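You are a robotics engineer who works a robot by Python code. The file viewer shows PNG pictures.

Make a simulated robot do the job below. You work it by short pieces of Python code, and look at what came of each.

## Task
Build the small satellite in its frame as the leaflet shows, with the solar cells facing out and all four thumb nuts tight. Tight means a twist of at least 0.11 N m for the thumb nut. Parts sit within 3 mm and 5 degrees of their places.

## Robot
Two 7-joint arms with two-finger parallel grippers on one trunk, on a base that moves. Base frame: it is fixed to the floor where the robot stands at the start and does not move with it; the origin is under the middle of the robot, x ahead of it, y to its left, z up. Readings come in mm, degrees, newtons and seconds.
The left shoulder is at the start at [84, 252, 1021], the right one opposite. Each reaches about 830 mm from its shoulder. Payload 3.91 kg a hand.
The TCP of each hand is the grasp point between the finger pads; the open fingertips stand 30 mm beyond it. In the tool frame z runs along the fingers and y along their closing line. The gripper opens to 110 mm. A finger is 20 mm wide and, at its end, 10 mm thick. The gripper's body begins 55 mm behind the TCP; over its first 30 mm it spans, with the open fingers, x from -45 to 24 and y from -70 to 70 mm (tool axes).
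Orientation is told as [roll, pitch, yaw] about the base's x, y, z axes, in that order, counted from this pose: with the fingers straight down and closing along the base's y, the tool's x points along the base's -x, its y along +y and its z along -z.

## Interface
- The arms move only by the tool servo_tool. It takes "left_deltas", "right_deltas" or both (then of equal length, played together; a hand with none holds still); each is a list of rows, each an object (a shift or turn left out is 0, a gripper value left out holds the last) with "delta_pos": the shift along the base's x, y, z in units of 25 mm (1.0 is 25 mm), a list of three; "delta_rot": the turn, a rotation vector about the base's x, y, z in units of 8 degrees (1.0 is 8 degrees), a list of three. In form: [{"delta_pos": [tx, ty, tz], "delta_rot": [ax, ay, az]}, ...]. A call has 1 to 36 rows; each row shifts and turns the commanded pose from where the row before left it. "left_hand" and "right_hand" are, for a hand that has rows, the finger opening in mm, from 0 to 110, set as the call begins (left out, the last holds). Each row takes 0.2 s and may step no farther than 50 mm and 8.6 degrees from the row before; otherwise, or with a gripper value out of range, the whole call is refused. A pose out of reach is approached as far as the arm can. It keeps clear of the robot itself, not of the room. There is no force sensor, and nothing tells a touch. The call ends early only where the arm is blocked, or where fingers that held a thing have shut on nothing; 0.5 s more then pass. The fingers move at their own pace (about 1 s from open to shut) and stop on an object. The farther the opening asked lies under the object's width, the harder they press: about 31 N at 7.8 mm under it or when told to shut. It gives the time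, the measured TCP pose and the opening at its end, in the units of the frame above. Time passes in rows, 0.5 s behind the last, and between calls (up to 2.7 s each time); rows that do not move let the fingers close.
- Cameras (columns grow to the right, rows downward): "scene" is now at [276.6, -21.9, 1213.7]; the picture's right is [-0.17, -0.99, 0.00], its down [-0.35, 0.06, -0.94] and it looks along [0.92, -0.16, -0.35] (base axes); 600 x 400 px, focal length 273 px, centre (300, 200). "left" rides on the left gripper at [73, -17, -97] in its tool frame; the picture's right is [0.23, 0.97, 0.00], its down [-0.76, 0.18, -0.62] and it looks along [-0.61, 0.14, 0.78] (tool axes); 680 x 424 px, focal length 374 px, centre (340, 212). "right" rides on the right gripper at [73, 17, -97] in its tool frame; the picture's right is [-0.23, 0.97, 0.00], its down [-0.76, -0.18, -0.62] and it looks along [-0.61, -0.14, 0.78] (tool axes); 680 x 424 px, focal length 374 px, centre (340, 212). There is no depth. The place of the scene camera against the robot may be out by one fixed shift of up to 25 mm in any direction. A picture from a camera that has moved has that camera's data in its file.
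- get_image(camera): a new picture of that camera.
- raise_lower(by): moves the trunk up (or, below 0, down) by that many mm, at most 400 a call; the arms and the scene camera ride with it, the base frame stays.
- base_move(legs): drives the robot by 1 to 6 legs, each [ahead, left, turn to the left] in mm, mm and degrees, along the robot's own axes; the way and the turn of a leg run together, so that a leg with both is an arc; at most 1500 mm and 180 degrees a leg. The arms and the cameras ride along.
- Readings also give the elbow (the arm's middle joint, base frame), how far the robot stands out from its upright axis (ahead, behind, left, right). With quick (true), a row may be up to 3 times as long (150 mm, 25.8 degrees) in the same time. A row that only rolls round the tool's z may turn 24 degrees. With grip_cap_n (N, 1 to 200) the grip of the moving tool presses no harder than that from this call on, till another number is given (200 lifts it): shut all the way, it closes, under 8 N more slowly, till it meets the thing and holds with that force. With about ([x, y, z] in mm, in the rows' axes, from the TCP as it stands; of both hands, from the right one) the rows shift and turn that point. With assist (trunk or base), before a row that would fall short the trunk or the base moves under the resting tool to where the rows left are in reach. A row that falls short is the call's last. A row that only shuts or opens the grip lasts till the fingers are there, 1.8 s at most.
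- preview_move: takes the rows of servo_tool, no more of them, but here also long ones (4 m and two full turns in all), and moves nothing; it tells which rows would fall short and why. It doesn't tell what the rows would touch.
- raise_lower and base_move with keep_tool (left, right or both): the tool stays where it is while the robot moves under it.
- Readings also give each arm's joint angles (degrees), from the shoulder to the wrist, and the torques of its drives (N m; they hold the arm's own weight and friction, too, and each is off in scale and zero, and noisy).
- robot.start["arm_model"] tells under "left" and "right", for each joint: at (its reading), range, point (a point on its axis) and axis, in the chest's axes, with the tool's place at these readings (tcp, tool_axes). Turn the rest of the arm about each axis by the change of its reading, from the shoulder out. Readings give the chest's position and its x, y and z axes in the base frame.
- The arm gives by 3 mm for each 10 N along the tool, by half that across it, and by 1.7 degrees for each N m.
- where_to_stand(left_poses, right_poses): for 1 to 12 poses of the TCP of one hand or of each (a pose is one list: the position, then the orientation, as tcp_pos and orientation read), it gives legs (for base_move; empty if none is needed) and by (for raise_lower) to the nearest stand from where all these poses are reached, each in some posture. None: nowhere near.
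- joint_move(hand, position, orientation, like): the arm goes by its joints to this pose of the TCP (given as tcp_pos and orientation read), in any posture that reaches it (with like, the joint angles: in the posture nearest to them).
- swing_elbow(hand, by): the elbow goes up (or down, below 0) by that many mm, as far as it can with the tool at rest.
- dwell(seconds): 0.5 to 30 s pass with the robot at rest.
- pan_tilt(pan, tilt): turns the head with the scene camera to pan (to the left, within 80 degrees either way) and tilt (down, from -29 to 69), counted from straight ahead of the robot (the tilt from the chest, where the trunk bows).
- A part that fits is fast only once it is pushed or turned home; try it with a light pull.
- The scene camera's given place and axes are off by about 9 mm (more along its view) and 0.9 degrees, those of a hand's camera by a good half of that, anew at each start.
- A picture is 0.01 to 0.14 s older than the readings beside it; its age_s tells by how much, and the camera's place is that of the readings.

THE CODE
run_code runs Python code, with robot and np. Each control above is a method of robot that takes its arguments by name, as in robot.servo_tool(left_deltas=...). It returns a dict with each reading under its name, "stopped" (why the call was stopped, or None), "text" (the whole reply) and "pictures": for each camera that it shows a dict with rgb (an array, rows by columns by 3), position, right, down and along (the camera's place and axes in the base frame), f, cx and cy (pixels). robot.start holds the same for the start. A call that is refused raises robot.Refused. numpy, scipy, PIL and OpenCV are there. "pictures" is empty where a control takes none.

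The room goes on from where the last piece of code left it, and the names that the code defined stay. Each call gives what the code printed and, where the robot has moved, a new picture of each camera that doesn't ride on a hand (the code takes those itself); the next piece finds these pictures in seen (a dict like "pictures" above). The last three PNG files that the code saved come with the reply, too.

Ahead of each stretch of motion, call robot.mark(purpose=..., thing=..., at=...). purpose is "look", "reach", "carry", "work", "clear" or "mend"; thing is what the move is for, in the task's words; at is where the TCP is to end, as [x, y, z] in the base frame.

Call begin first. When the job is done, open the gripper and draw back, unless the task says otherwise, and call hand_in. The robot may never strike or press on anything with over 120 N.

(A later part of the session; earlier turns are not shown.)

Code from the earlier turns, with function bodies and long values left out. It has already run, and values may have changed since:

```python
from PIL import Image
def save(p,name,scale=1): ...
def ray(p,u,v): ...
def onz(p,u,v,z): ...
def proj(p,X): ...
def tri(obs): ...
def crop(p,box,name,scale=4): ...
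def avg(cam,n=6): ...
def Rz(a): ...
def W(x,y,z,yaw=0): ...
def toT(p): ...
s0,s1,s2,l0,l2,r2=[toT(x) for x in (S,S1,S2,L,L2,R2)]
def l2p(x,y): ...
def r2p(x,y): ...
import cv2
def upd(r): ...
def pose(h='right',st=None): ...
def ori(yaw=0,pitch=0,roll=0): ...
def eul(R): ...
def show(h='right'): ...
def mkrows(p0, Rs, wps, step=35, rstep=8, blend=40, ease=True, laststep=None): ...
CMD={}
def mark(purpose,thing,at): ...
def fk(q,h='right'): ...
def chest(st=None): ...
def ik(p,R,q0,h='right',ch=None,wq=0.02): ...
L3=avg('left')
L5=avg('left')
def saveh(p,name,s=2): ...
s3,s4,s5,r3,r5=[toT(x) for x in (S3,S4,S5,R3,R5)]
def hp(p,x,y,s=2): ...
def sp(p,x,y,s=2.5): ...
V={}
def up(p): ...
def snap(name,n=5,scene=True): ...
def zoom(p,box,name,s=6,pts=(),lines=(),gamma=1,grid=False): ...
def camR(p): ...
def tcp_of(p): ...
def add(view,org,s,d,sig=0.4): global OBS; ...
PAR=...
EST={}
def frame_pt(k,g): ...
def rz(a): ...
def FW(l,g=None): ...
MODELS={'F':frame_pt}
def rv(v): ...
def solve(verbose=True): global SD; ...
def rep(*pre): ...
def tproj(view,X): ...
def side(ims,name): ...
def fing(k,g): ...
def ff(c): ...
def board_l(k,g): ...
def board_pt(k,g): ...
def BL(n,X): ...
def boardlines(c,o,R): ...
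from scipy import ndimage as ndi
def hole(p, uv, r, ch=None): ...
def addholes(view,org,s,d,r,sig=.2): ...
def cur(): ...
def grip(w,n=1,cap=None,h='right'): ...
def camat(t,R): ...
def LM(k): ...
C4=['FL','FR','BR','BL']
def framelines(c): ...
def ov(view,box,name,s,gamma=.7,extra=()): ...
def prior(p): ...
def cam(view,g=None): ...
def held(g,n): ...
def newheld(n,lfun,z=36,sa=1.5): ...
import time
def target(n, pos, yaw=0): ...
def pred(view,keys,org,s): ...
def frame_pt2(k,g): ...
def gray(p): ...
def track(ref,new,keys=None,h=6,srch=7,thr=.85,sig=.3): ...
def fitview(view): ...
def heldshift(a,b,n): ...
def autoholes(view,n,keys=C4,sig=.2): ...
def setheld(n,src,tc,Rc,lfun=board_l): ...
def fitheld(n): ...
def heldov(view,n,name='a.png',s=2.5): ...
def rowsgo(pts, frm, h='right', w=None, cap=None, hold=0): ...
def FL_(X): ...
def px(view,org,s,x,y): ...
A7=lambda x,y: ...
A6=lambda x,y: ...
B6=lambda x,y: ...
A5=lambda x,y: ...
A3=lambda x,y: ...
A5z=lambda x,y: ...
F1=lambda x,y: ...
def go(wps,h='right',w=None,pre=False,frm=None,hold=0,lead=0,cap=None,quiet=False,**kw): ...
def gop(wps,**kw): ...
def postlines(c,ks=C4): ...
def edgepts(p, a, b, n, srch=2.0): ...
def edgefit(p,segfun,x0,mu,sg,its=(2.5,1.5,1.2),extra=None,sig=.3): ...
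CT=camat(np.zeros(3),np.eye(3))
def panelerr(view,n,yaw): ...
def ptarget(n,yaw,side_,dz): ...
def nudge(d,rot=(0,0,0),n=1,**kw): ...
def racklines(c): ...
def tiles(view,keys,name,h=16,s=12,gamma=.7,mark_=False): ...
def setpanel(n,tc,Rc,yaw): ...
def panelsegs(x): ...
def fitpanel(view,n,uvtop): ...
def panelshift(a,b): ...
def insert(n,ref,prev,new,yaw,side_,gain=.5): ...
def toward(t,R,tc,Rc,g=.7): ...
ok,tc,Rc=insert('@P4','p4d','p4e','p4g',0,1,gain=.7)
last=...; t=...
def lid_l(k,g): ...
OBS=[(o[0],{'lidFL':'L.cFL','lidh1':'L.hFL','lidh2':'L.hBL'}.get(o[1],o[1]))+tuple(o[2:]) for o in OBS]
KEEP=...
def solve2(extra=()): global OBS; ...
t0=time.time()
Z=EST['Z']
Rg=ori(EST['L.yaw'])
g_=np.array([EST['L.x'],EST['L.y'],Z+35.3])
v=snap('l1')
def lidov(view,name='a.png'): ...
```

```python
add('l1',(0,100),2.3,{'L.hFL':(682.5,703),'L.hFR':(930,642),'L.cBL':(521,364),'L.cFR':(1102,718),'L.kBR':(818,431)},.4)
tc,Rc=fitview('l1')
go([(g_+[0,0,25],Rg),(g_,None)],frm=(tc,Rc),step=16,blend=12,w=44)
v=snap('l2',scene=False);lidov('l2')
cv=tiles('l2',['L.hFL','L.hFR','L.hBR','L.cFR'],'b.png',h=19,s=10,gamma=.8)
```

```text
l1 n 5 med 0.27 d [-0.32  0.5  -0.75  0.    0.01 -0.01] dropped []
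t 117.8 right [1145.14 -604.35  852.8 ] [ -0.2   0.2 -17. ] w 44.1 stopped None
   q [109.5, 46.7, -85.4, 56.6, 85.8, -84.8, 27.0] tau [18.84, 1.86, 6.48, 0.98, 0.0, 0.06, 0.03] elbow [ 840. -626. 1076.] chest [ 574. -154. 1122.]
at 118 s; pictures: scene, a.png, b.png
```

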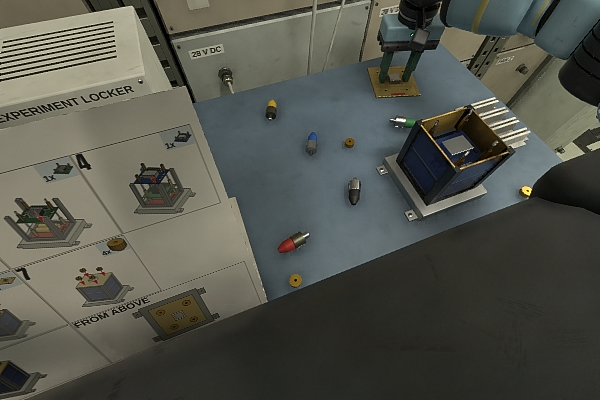

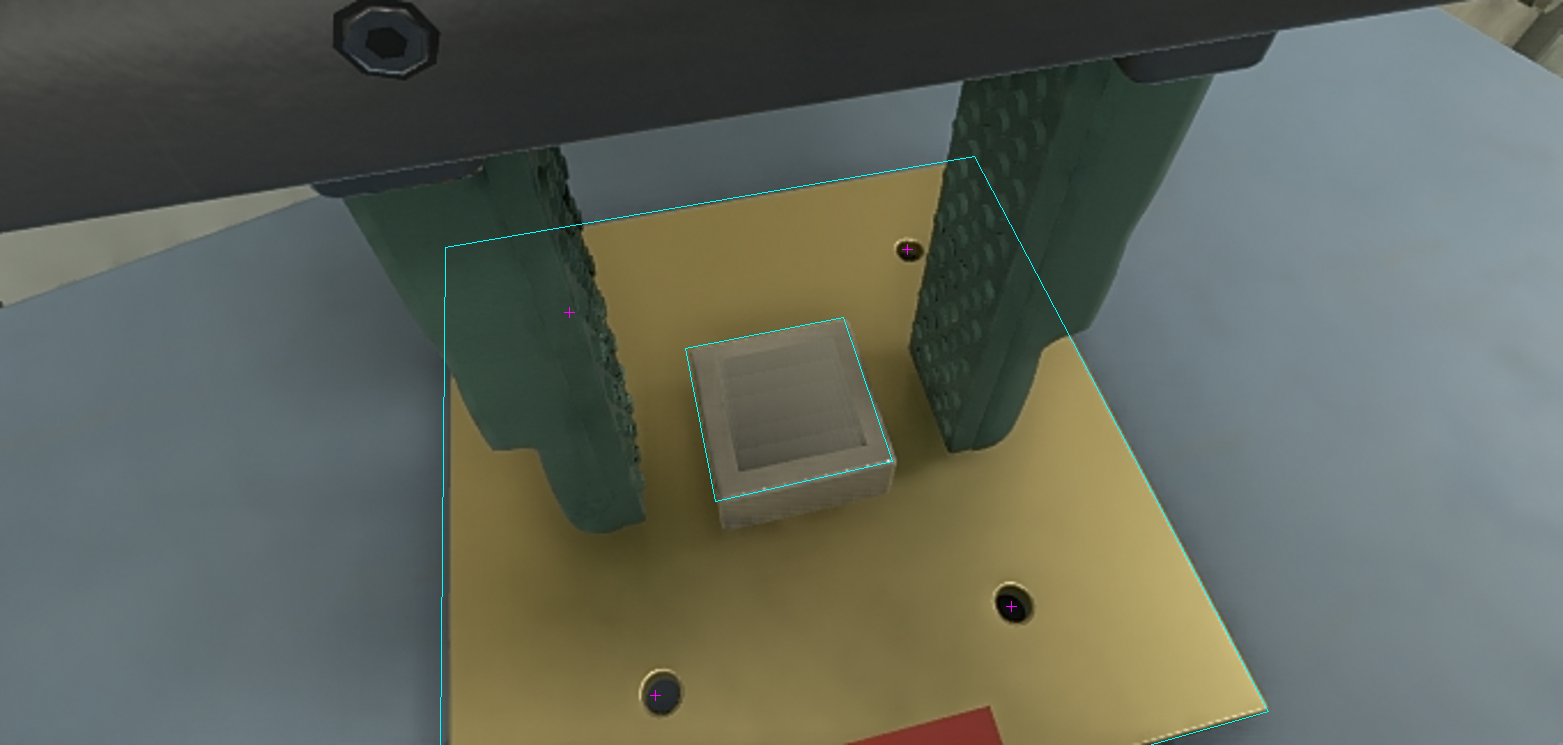

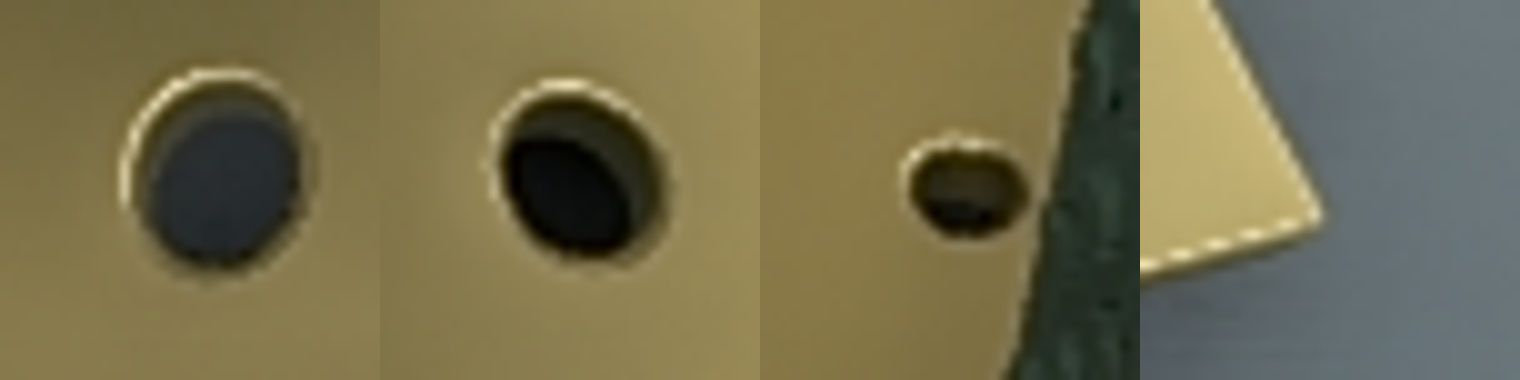

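```python
add('l2',(0,0),1,{k:cv(*u) for k,u in {'L.hFL':(216,176),'L.hFR':(582,174),'L.hBR':(964,187),'L.cFR':(1328,216)}.items()},.3)
tc,Rc=fitview('l2');print(tc,eul(Rc))
grip(0)
setheld('@L','L',tc,Rc,lid_l)
v=snap('l3',scene=False)
def follow(a,b,uv,h=12,sr=12):
    ga,gb=gray(V[a]),gray(V[b]); g1=np.arange(-h,h+.01,.25);g2=np.arange(-h-sr,h+sr+.01,.25)
    f=lambda g,r:ndi.map_coordinates(g,np.meshgrid(uv[1]+r-.5,uv[0]+r-.5,indexing='ij'),order=3,mode='nearest').astype(np.float32)
    m=cv2.matchTemplate(f(gb,g2),f(ga,g1),cv2.TM_CCOEFF_NORMED); j,i=np.unravel_index(m.argmax(),m.shape)
    di=(m[j,i-1]-m[j,i+1])/2/(m[j,i-1]-2*m[j,i]+m[j,i+1]); dj=(m[j-1,i]-m[j+1,i])/2/(m[j-1,i]-2*m[j,i]+m[j+1,i])
    return np.array(uv)+np.array([i+di,j+dj])*.25-sr,m.max()
d={}
for o in [o for o in OBS if o[0]=='l2' and o[1]!='L.hBR']:
    u,s_=follow('l2','l3',o[2:4]);d['@'+o[1]]=u;print(o[1],u-o[2:4],s_)
add('l3',(0,0),1,d,.3);fitheld('@L')
def hl(view):
    o,Rh=held(EST,'@L'); return [proj(CT,[o+Rh@lid_l(a+k,EST) for k in C4+C4[:1]]) for a in 'ck']
CT=camat(np.zeros(3),np.eye(3))
zoom(v,(0,100,680,424),'a.png',2.3,gamma=.8,lines=hl('l3'))
```

```text
l2 n 4 med 0.12 d [-0.13  0.73  0.67  0.01  0.01 -0.07] dropped []
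[1144.17 -603.5   853.85] [ -0.19   0.14 -17.09]
t 118.6 right [1145.14 -604.35  853.  ] [ -0.1   0.1 -17. ] w 24.2 stopped None
   q [109.5, 46.8, -85.3, 56.8, 85.7, -84.8, 27.0] tau [19.51, 1.06, 6.38, 0.63, 0.13, 0.0, -0.01] elbow [ 836. -626. 1075.] chest [ 574. -154. 1122.]
[ 1.08 -0.   35.43] [ 0.19 -0.14  0.29]
L.hFL [-0.24 -0.15] 0.9779449
L.hFR [-0.13  0.25] 0.9863033
L.cFR [-0.03  0.59] 0.9773697
@L [ 1.11  0.01 35.42  0.22 -0.17  0.23] res [ 0.4 -0.2 -1.1  0.1  0.6  0. ]
at 119 s; pictures: scene, a.png
```

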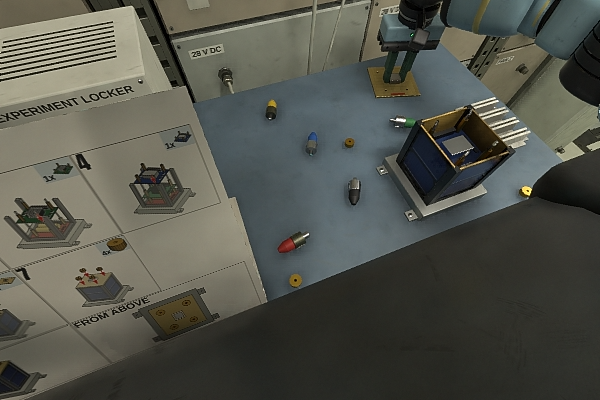

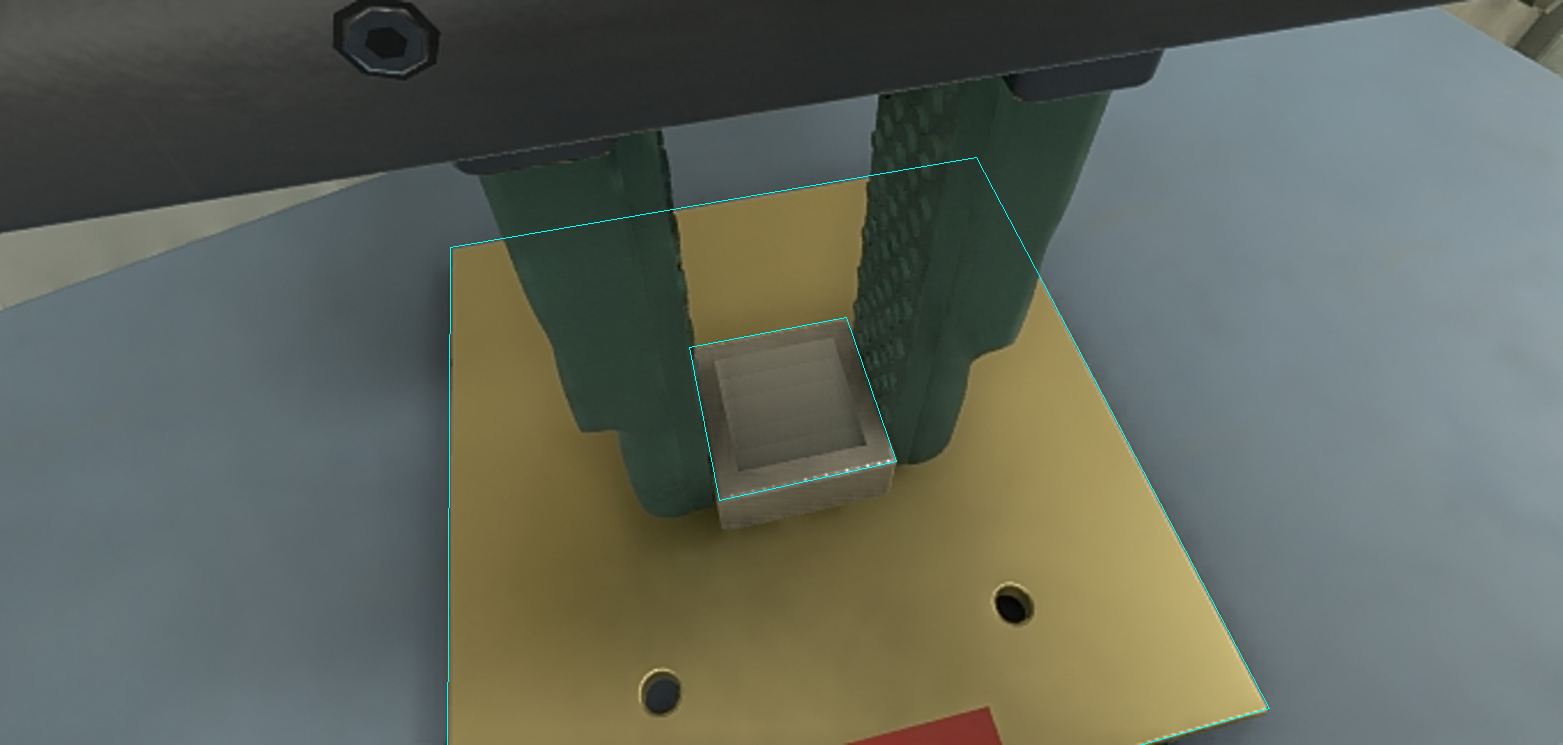

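```python
t,R=target('@L',[0,0,EST['F.rtz']+3.5]);print(t,eul(R))
mark('carry','top plate',t-[0,0,16])
gop([(tc+[0,0,70],None),((1030,-570,1006),ori(-5)),(t+[0,0,15],R),(t,R)],frm=(tc,Rc),step=35,blend=30)
v=snap('l4',scene=False);track('p4d','l4',h=5,keys=['rc','rd','re','nutB']);track('red7','l4',h=5,keys=['rb','rc','rd','re','rf','rg']);tc,Rc=fitview('l4');print(t-tc,eul(R)-eul(Rc))
zoom(v,(0,100,680,424),'a.png',2.3,gamma=.8,lines=hl('l4'))
cv=tiles('l4',['F.rtFL','F.rtFR'],'b.png',h=19,s=14,gamma=.8,mark_=True)
```

```text
[ 884.16 -528.4   988.47] [-0.22  0.17 -0.44]
13 every row is in reach
t 121.7 right [ 882.92 -529.56  987.1 ] [-0.2  0.3 -0.5] w 24.2 stopped None
   q [121.5, 83.2, -79.5, 130.1, 98.9, -100.1, 48.3] tau [9.53, -0.94, 7.11, -0.91, 0.08, -0.09, -0.03] elbow [ 661. -730. 1122.] chest [ 574. -154. 1122.]
tracked ['rd', 're', 'nutB']
tracked ['rd', 're', 'rf', 'rg']
l4 n 5 med 0.08 d [ 0.2   0.03  0.13  0.01 -0.01 -0.  ] dropped []
[0.46 0.48 0.57] [-0.07 -0.1   0.06]
at 122 s; pictures: scene, a.png, b.png
```

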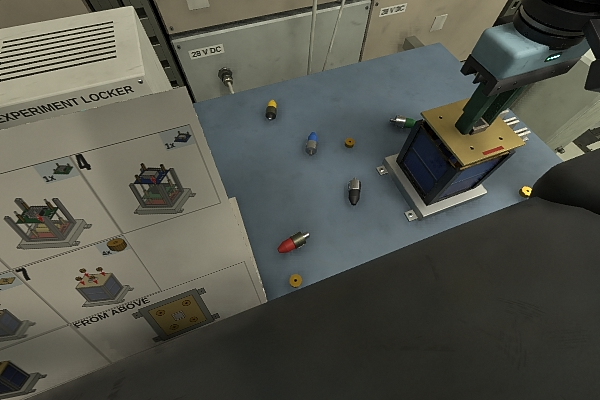

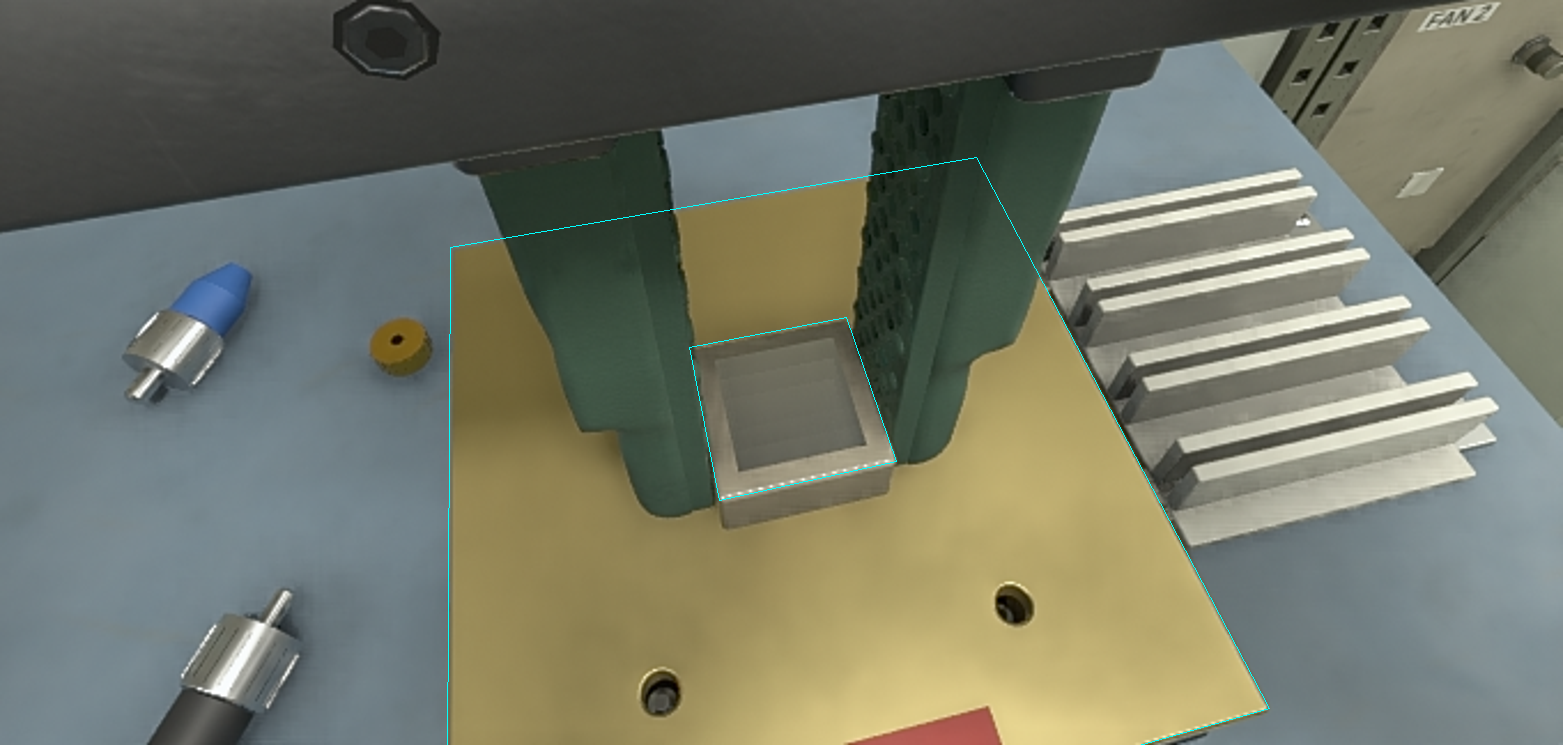

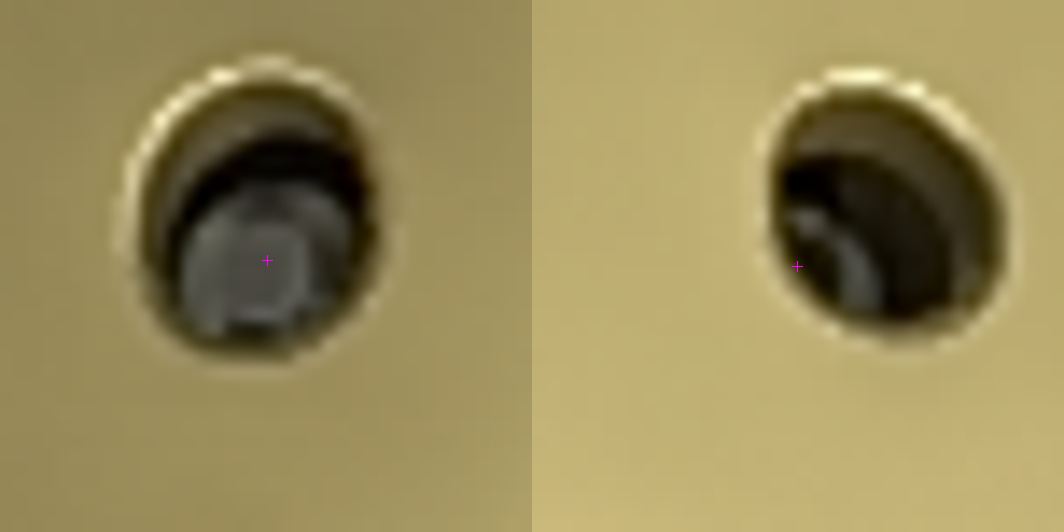

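```python
rowsgo([((.2,.35,-1.5),None),((.2,.35,-3.5),None),((.2,.35,-7.5),None)],(np.zeros(3),np.eye(3)))
v=snap('l5',scene=False);track('l4','l5',h=5);tc,Rc=fitview('l5');print(t-tc,eul(R)-eul(Rc))
if (t-tc)[2]>7.2:
    t2,R=target('@L',[0,0,EST['F.poz']-.8])
    go([(t2,R)],frm=(tc,Rc),step=4.5)
    v=snap('l6',scene=False);track('l4','l6',h=5);tc,Rc=fitview('l6');print(t2-tc,eul(R)-eul(Rc))
zoom(v,(0,100,680,424),'a.png',2.3,gamma=.8,lines=hl('l4'))
```

```text
t 122.6 right [ 884.76 -528.59  980.  ] [-0.2  0.3 -0.5] w 24.2 stopped None
   q [120.5, 83.3, -80.1, 130.4, 97.8, -99.0, 48.3] tau [8.93, 0.14, 7.03, -0.44, -0.02, 0.06, -0.05] elbow [ 655. -731. 1120.] chest [ 574. -154. 1122.]
tracked ['nutB', 'rd', 're', 'rf', 'rg']
l5 n 5 med 0.07 d [-0.31  0.23  0.07  0.02  0.01 -0.  ] dropped []
[ 0.07 -0.3   8.35] [-0.03 -0.18  0.06]
t 123.7 right [ 884.13 -528.94  973.7 ] [-0.2  0.  -0.4] w 24.2 stopped None
   q [119.6, 83.7, -80.4, 130.7, 96.8, -97.9, 48.0] tau [6.7, 0.85, 5.73, 0.04, -0.14, -0.09, 0.0] elbow [ 659. -733. 1120.] chest [ 574. -153. 1123.]
tracked ['nutB', 'rd', 're', 'rf', 'rg']
l6 n 5 med 0.07 d [-0.41  0.27  0.13  0.03  0.01 -0.02] dropped []
[ 0.05 -0.23 -2.19] [-0.12  0.15  0.02]
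at 124 s; pictures: scene, a.png
```

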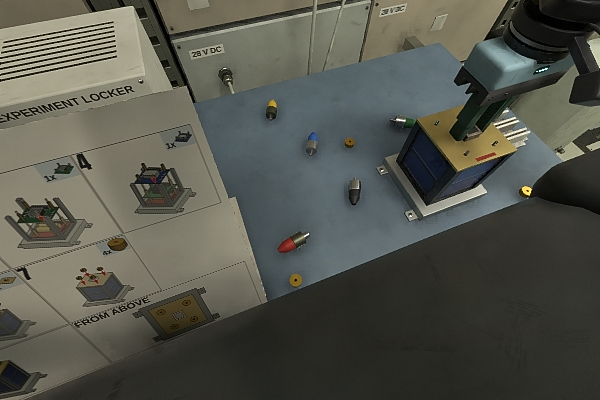

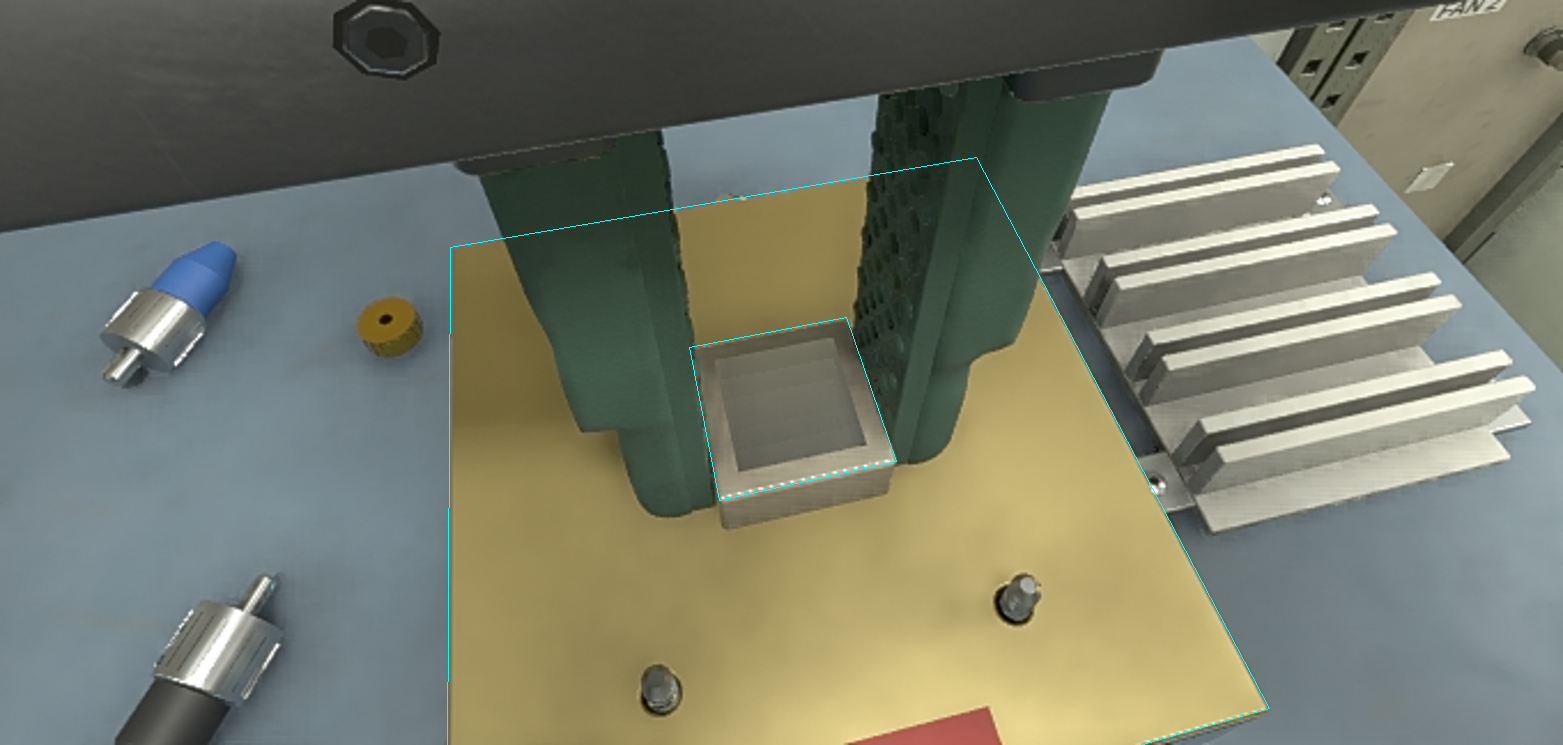

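```python
side([zoom(s2,(0,100,150,190),'a.png',5,gamma=.9),zoom(s3,(0,120,160,210),'a.png',5,gamma=.9)],'a.png')
# orthophoto of the table from several views
def ortho(p,z=818,x0=680,x1=1260,y0=-820,y1=480,s=.6):
    xs=np.arange(x1,x0,-1/s);ys=np.arange(y1,y0,-1/s);X=np.stack(np.meshgrid(xs,ys,indexing='ij')+[np.full((len(xs),len(ys)),z)] if isinstance(np.meshgrid(xs,ys),list) else list(np.meshgrid(xs,ys,indexing='ij'))+[np.full((len(xs),len(ys)),z)],-1)
    u=proj(p,X).astype(np.float32);u[(X-p['position'])@p['along']<1]=-9
    return cv2.remap(p['rgb'].astype(np.float32),u[...,0]-.5,u[...,1]-.5,cv2.INTER_LINEAR)
ims=[ortho(p) for p in [s4,cam('r3'),cam('r5'),up(toT(L3)),up(toT(L5)),up(toT(avg('left')))]]
Image.fromarray(np.vstack([np.hstack(ims[i:i+2]) for i in (0,2,4)]).astype(np.uint8)).save('b.png')
```

```text
at 124 s; pictures: a.png, b.png
```

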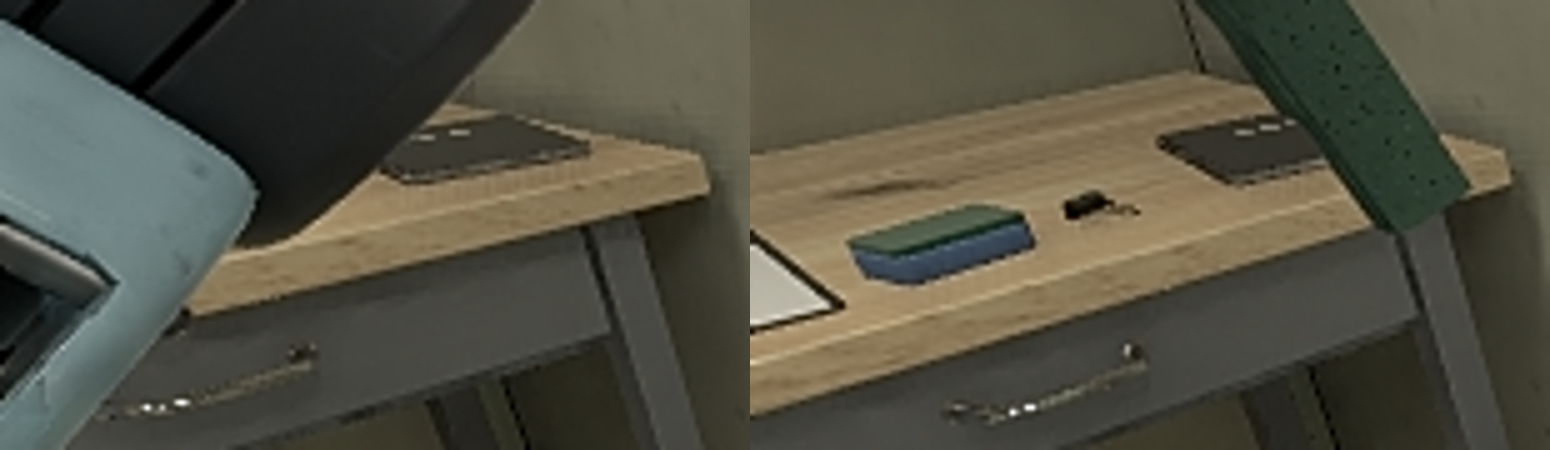

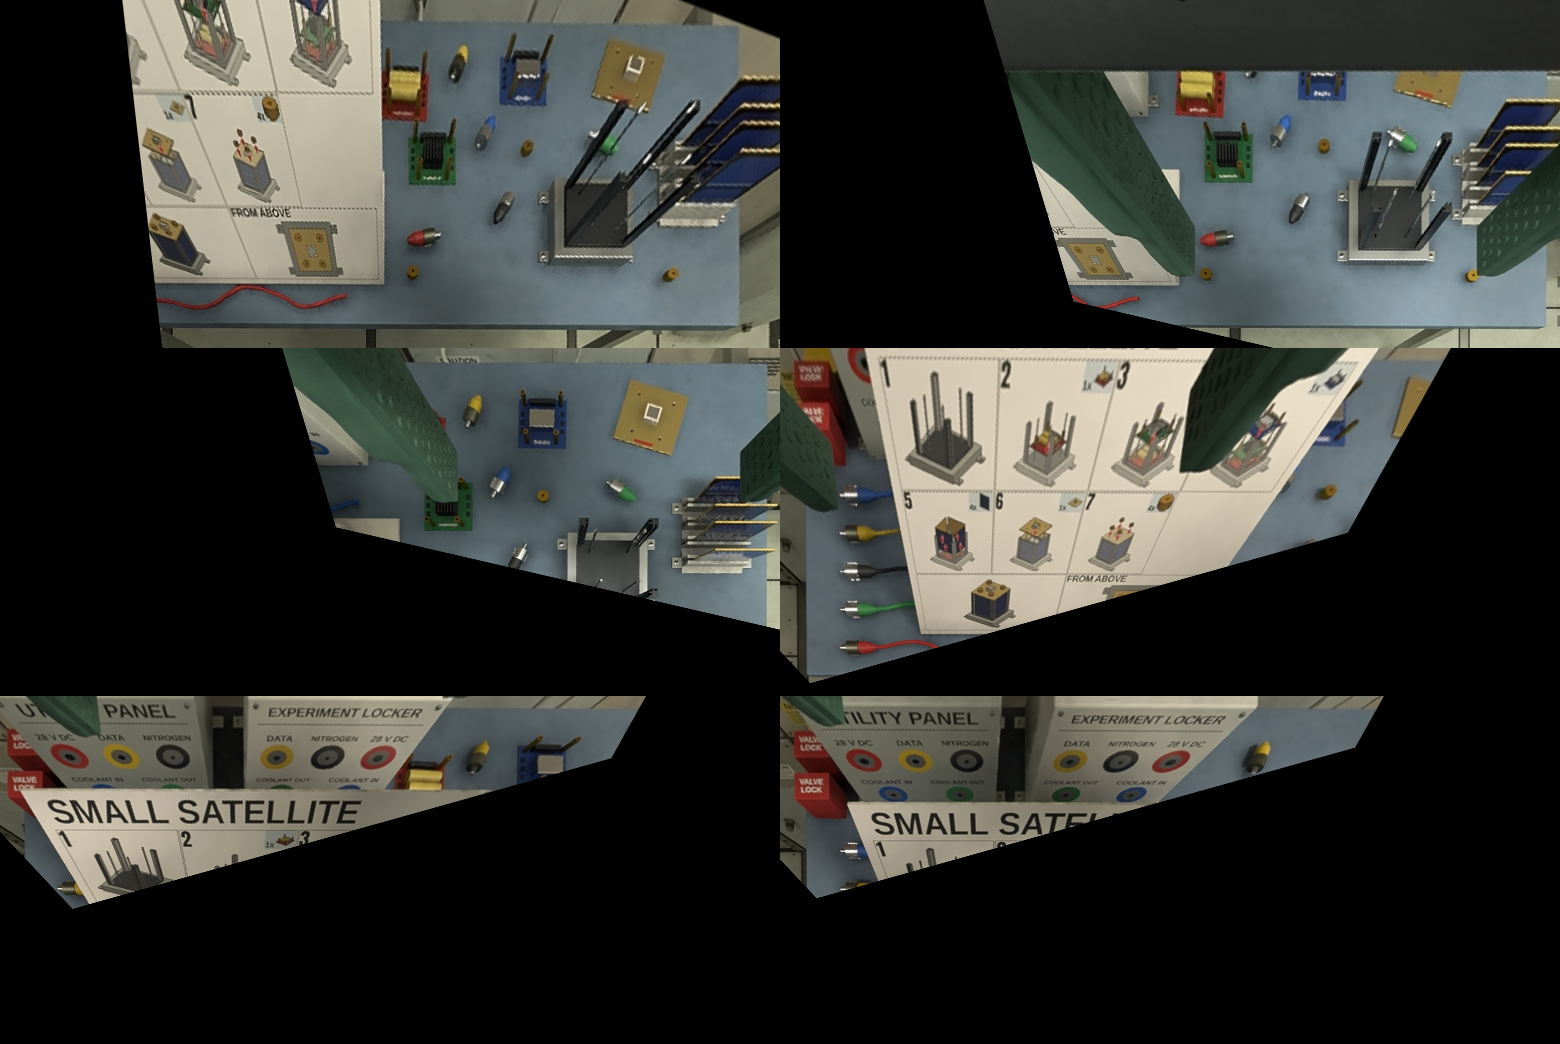

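```python
mark('look','fourth thumb nut',tc)
r=upd(robot.pan_tilt(pan=78,tilt=25))
V['s_look']=toT(avg('scene',8));save(V['s_look'],'a.png',2.6)
```

```text
at 126 s; pictures: scene, a.png
```

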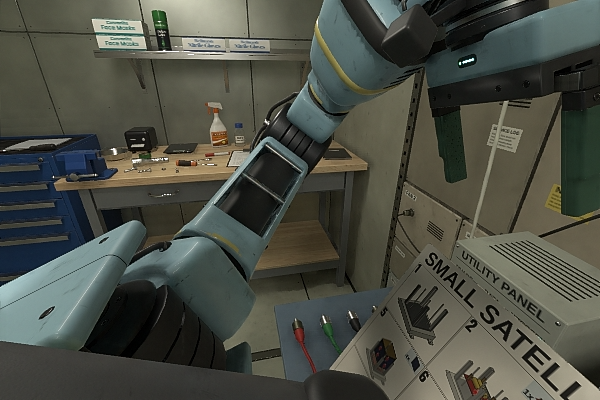

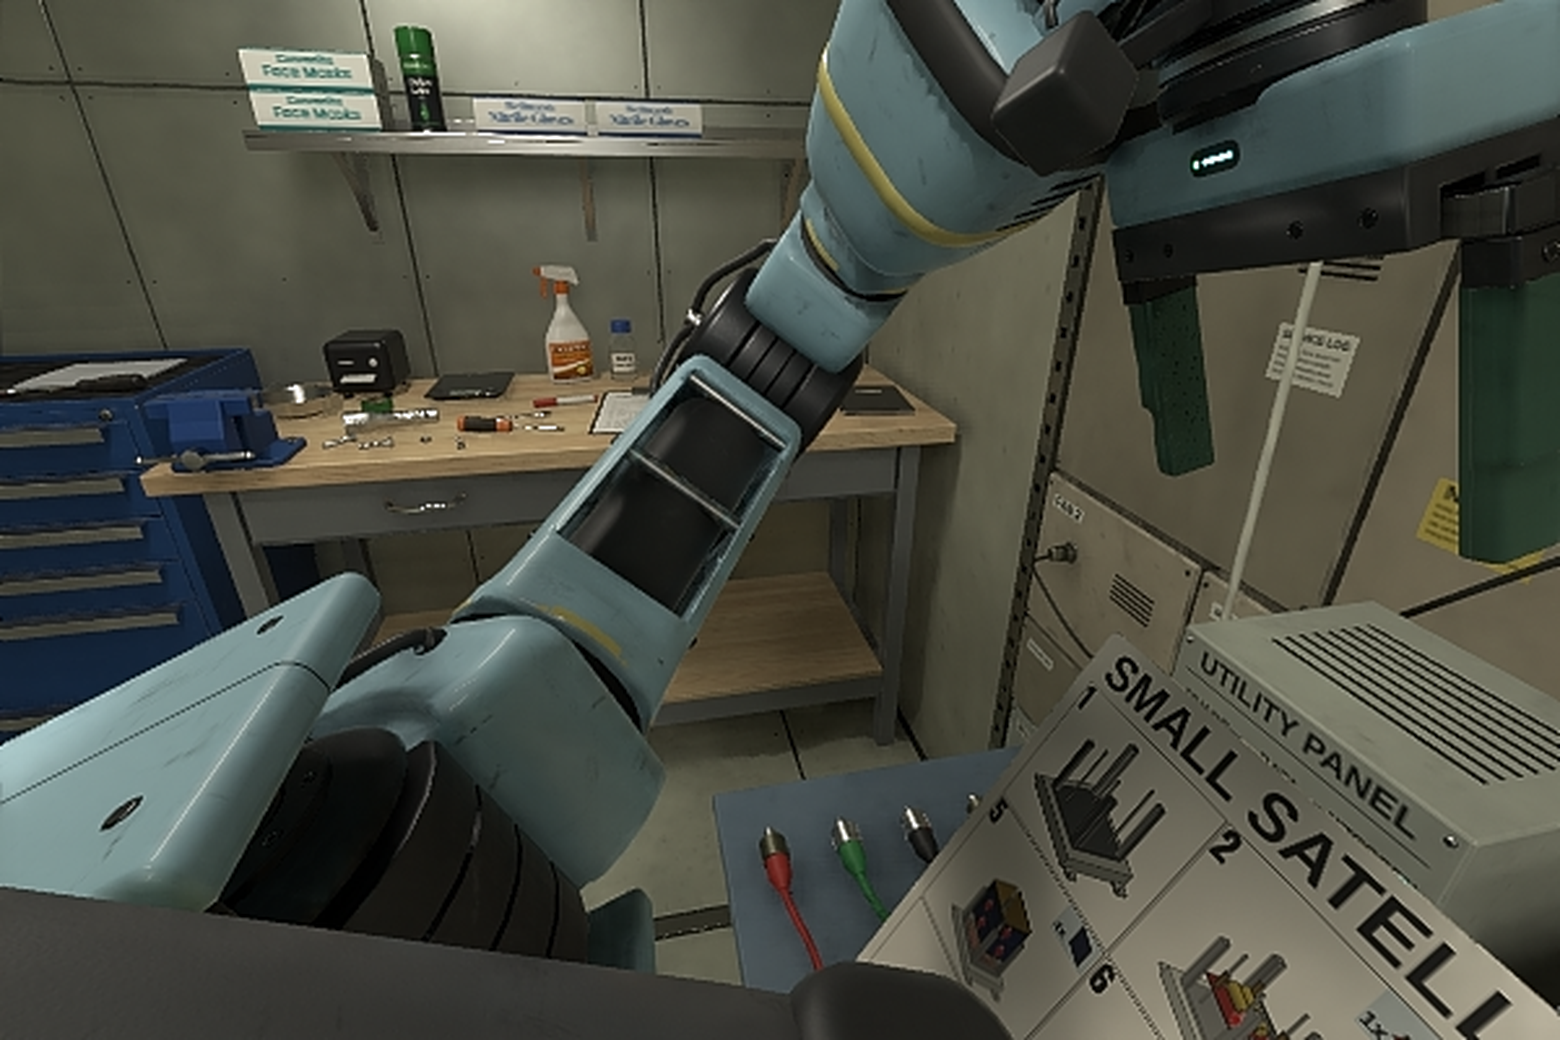

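```python
zoom(V['s_look'],(50,120,250,200),'a.png',7.5,gamma=.9)
lc=up(toT(avg('left',8)))
side([zoom(lc,(30,210,200,424),'b.png',4.5,gamma=.55),zoom(lc,(270,210,440,424),'b.png',4.5,gamma=.45)],'b.png')
zoom(V['r5'],(0,260,200,424),'c.png',6,gamma=.55)
```

```text
at 126 s; pictures: a.png, b.png, c.png
```

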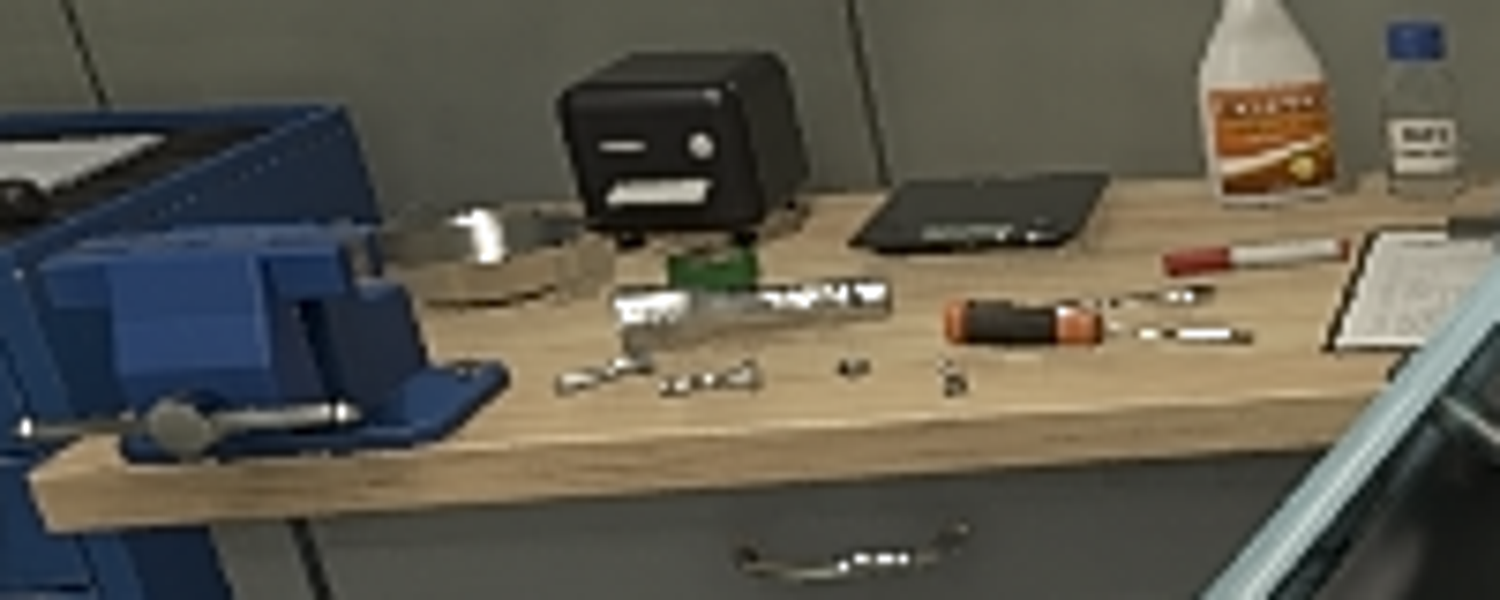

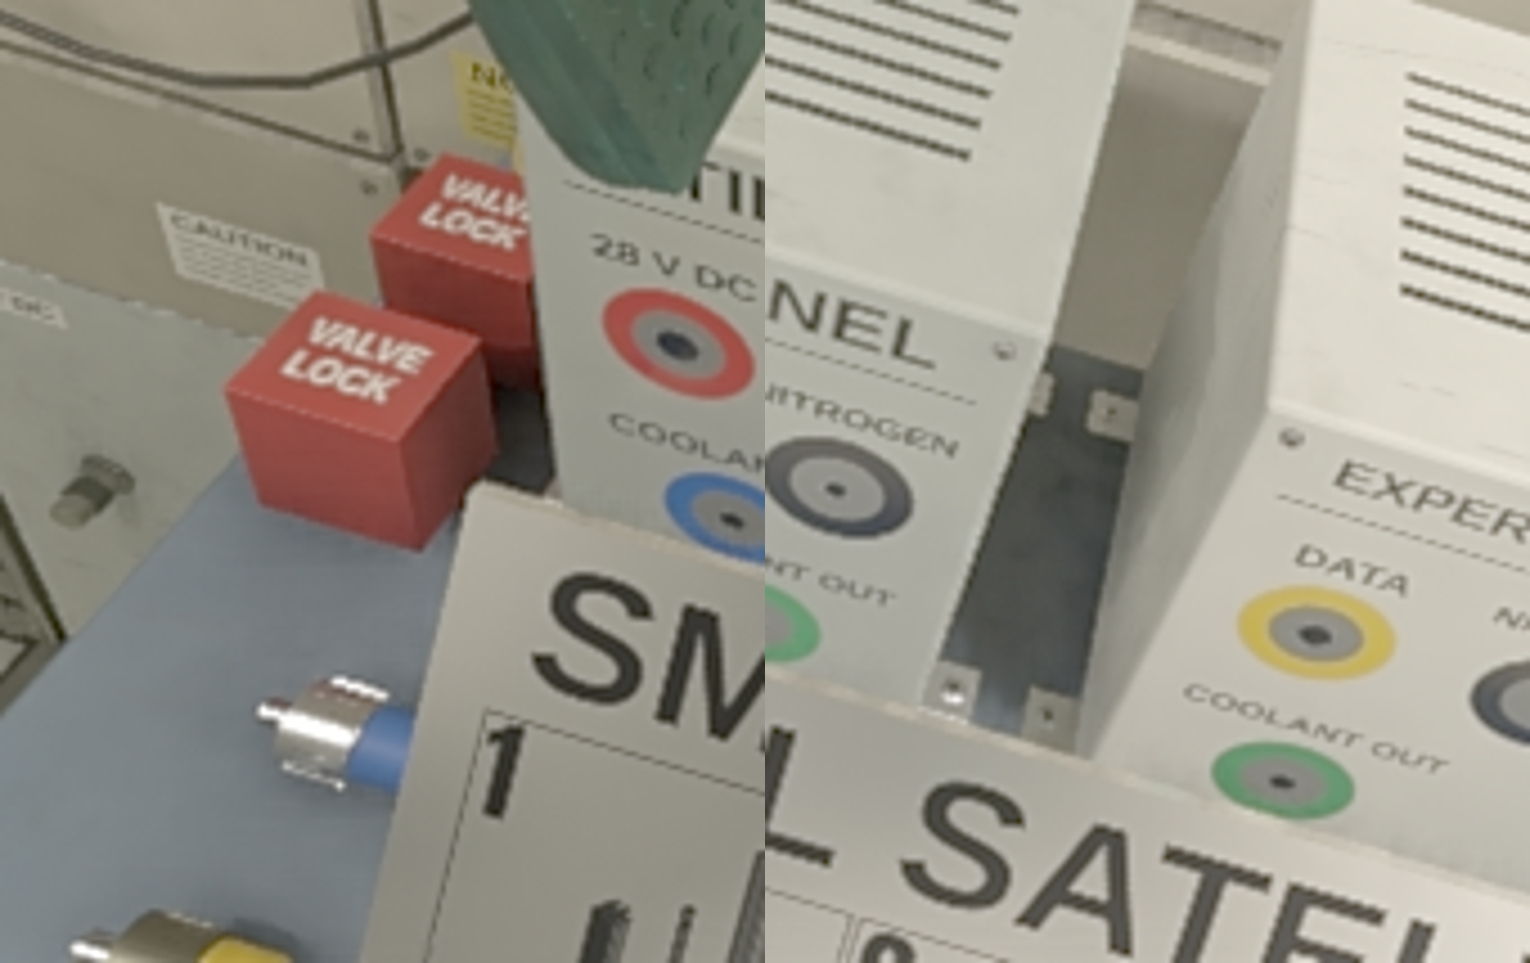

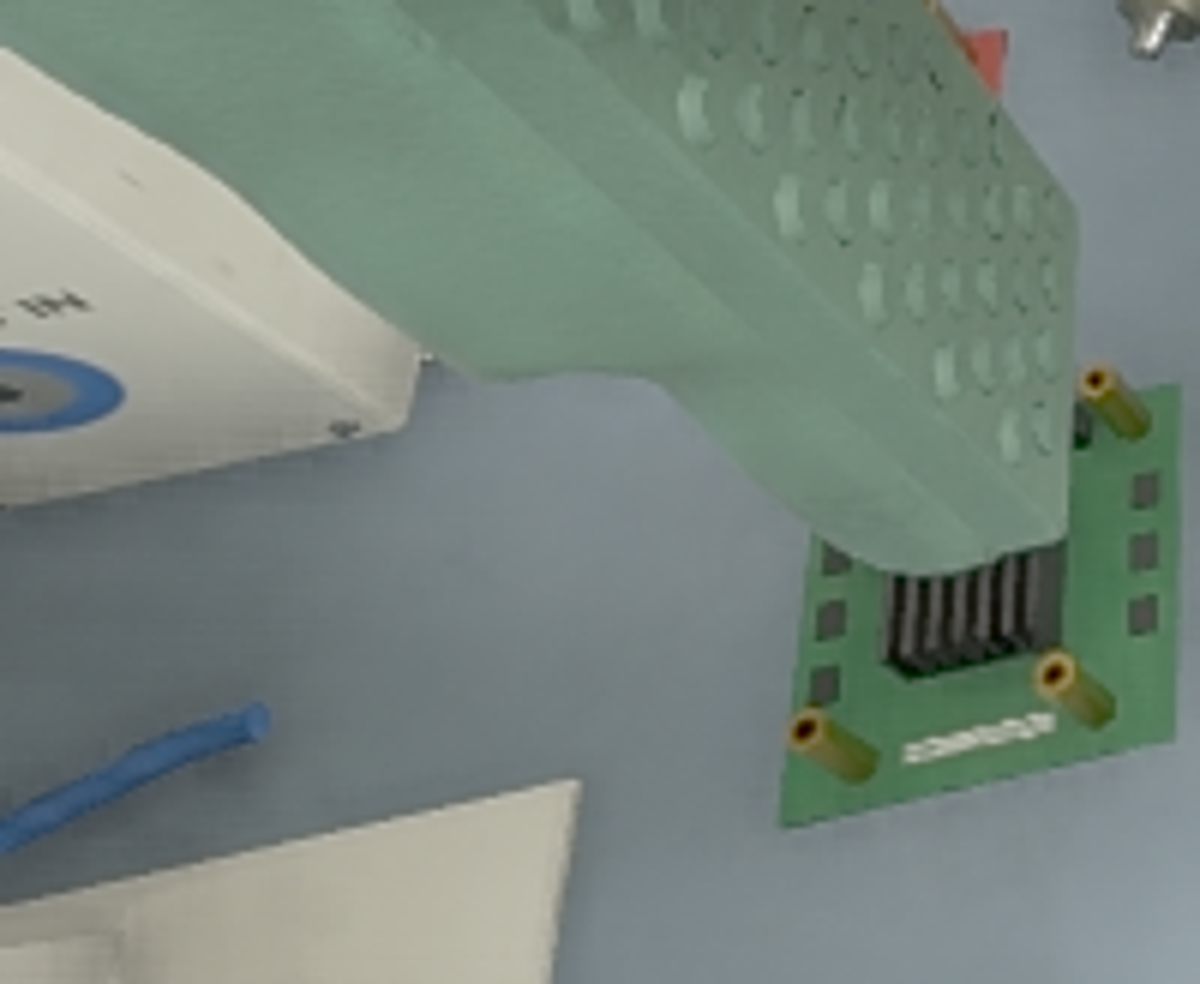

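```python
r=upd(robot.pan_tilt(pan=-35,tilt=58))
mark('look','fourth thumb nut',(1005,-440,950))
gop([(np.r_[tc[:2],1012],None),((985,-460,1005),ori(65,-18)),((1008,-440,955),ori(92,-33))],frm=(t2,R),step=36,blend=16,lead=1,w=64,rstep=8.4)
v=snap('n1a');save(v,'a.png',2.3);save(V['s_n1a'],'b.png',2)
```

```text
16 every row is in reach
t 132.2 right [1009.36 -440.22  956.1 ] [  0.2 -33.2  92. ] w 64.2 stopped None
   q [108.5, 66.9, -76.9, 103.4, 114.9, -76.2, -58.5] tau [13.94, 1.66, 8.2, 0.77, 0.4, 0.38, 0.04] elbow [ 746. -700. 1092.] chest [ 574. -153. 1124.]
at 132 s; pictures: scene, a.png, b.png
```

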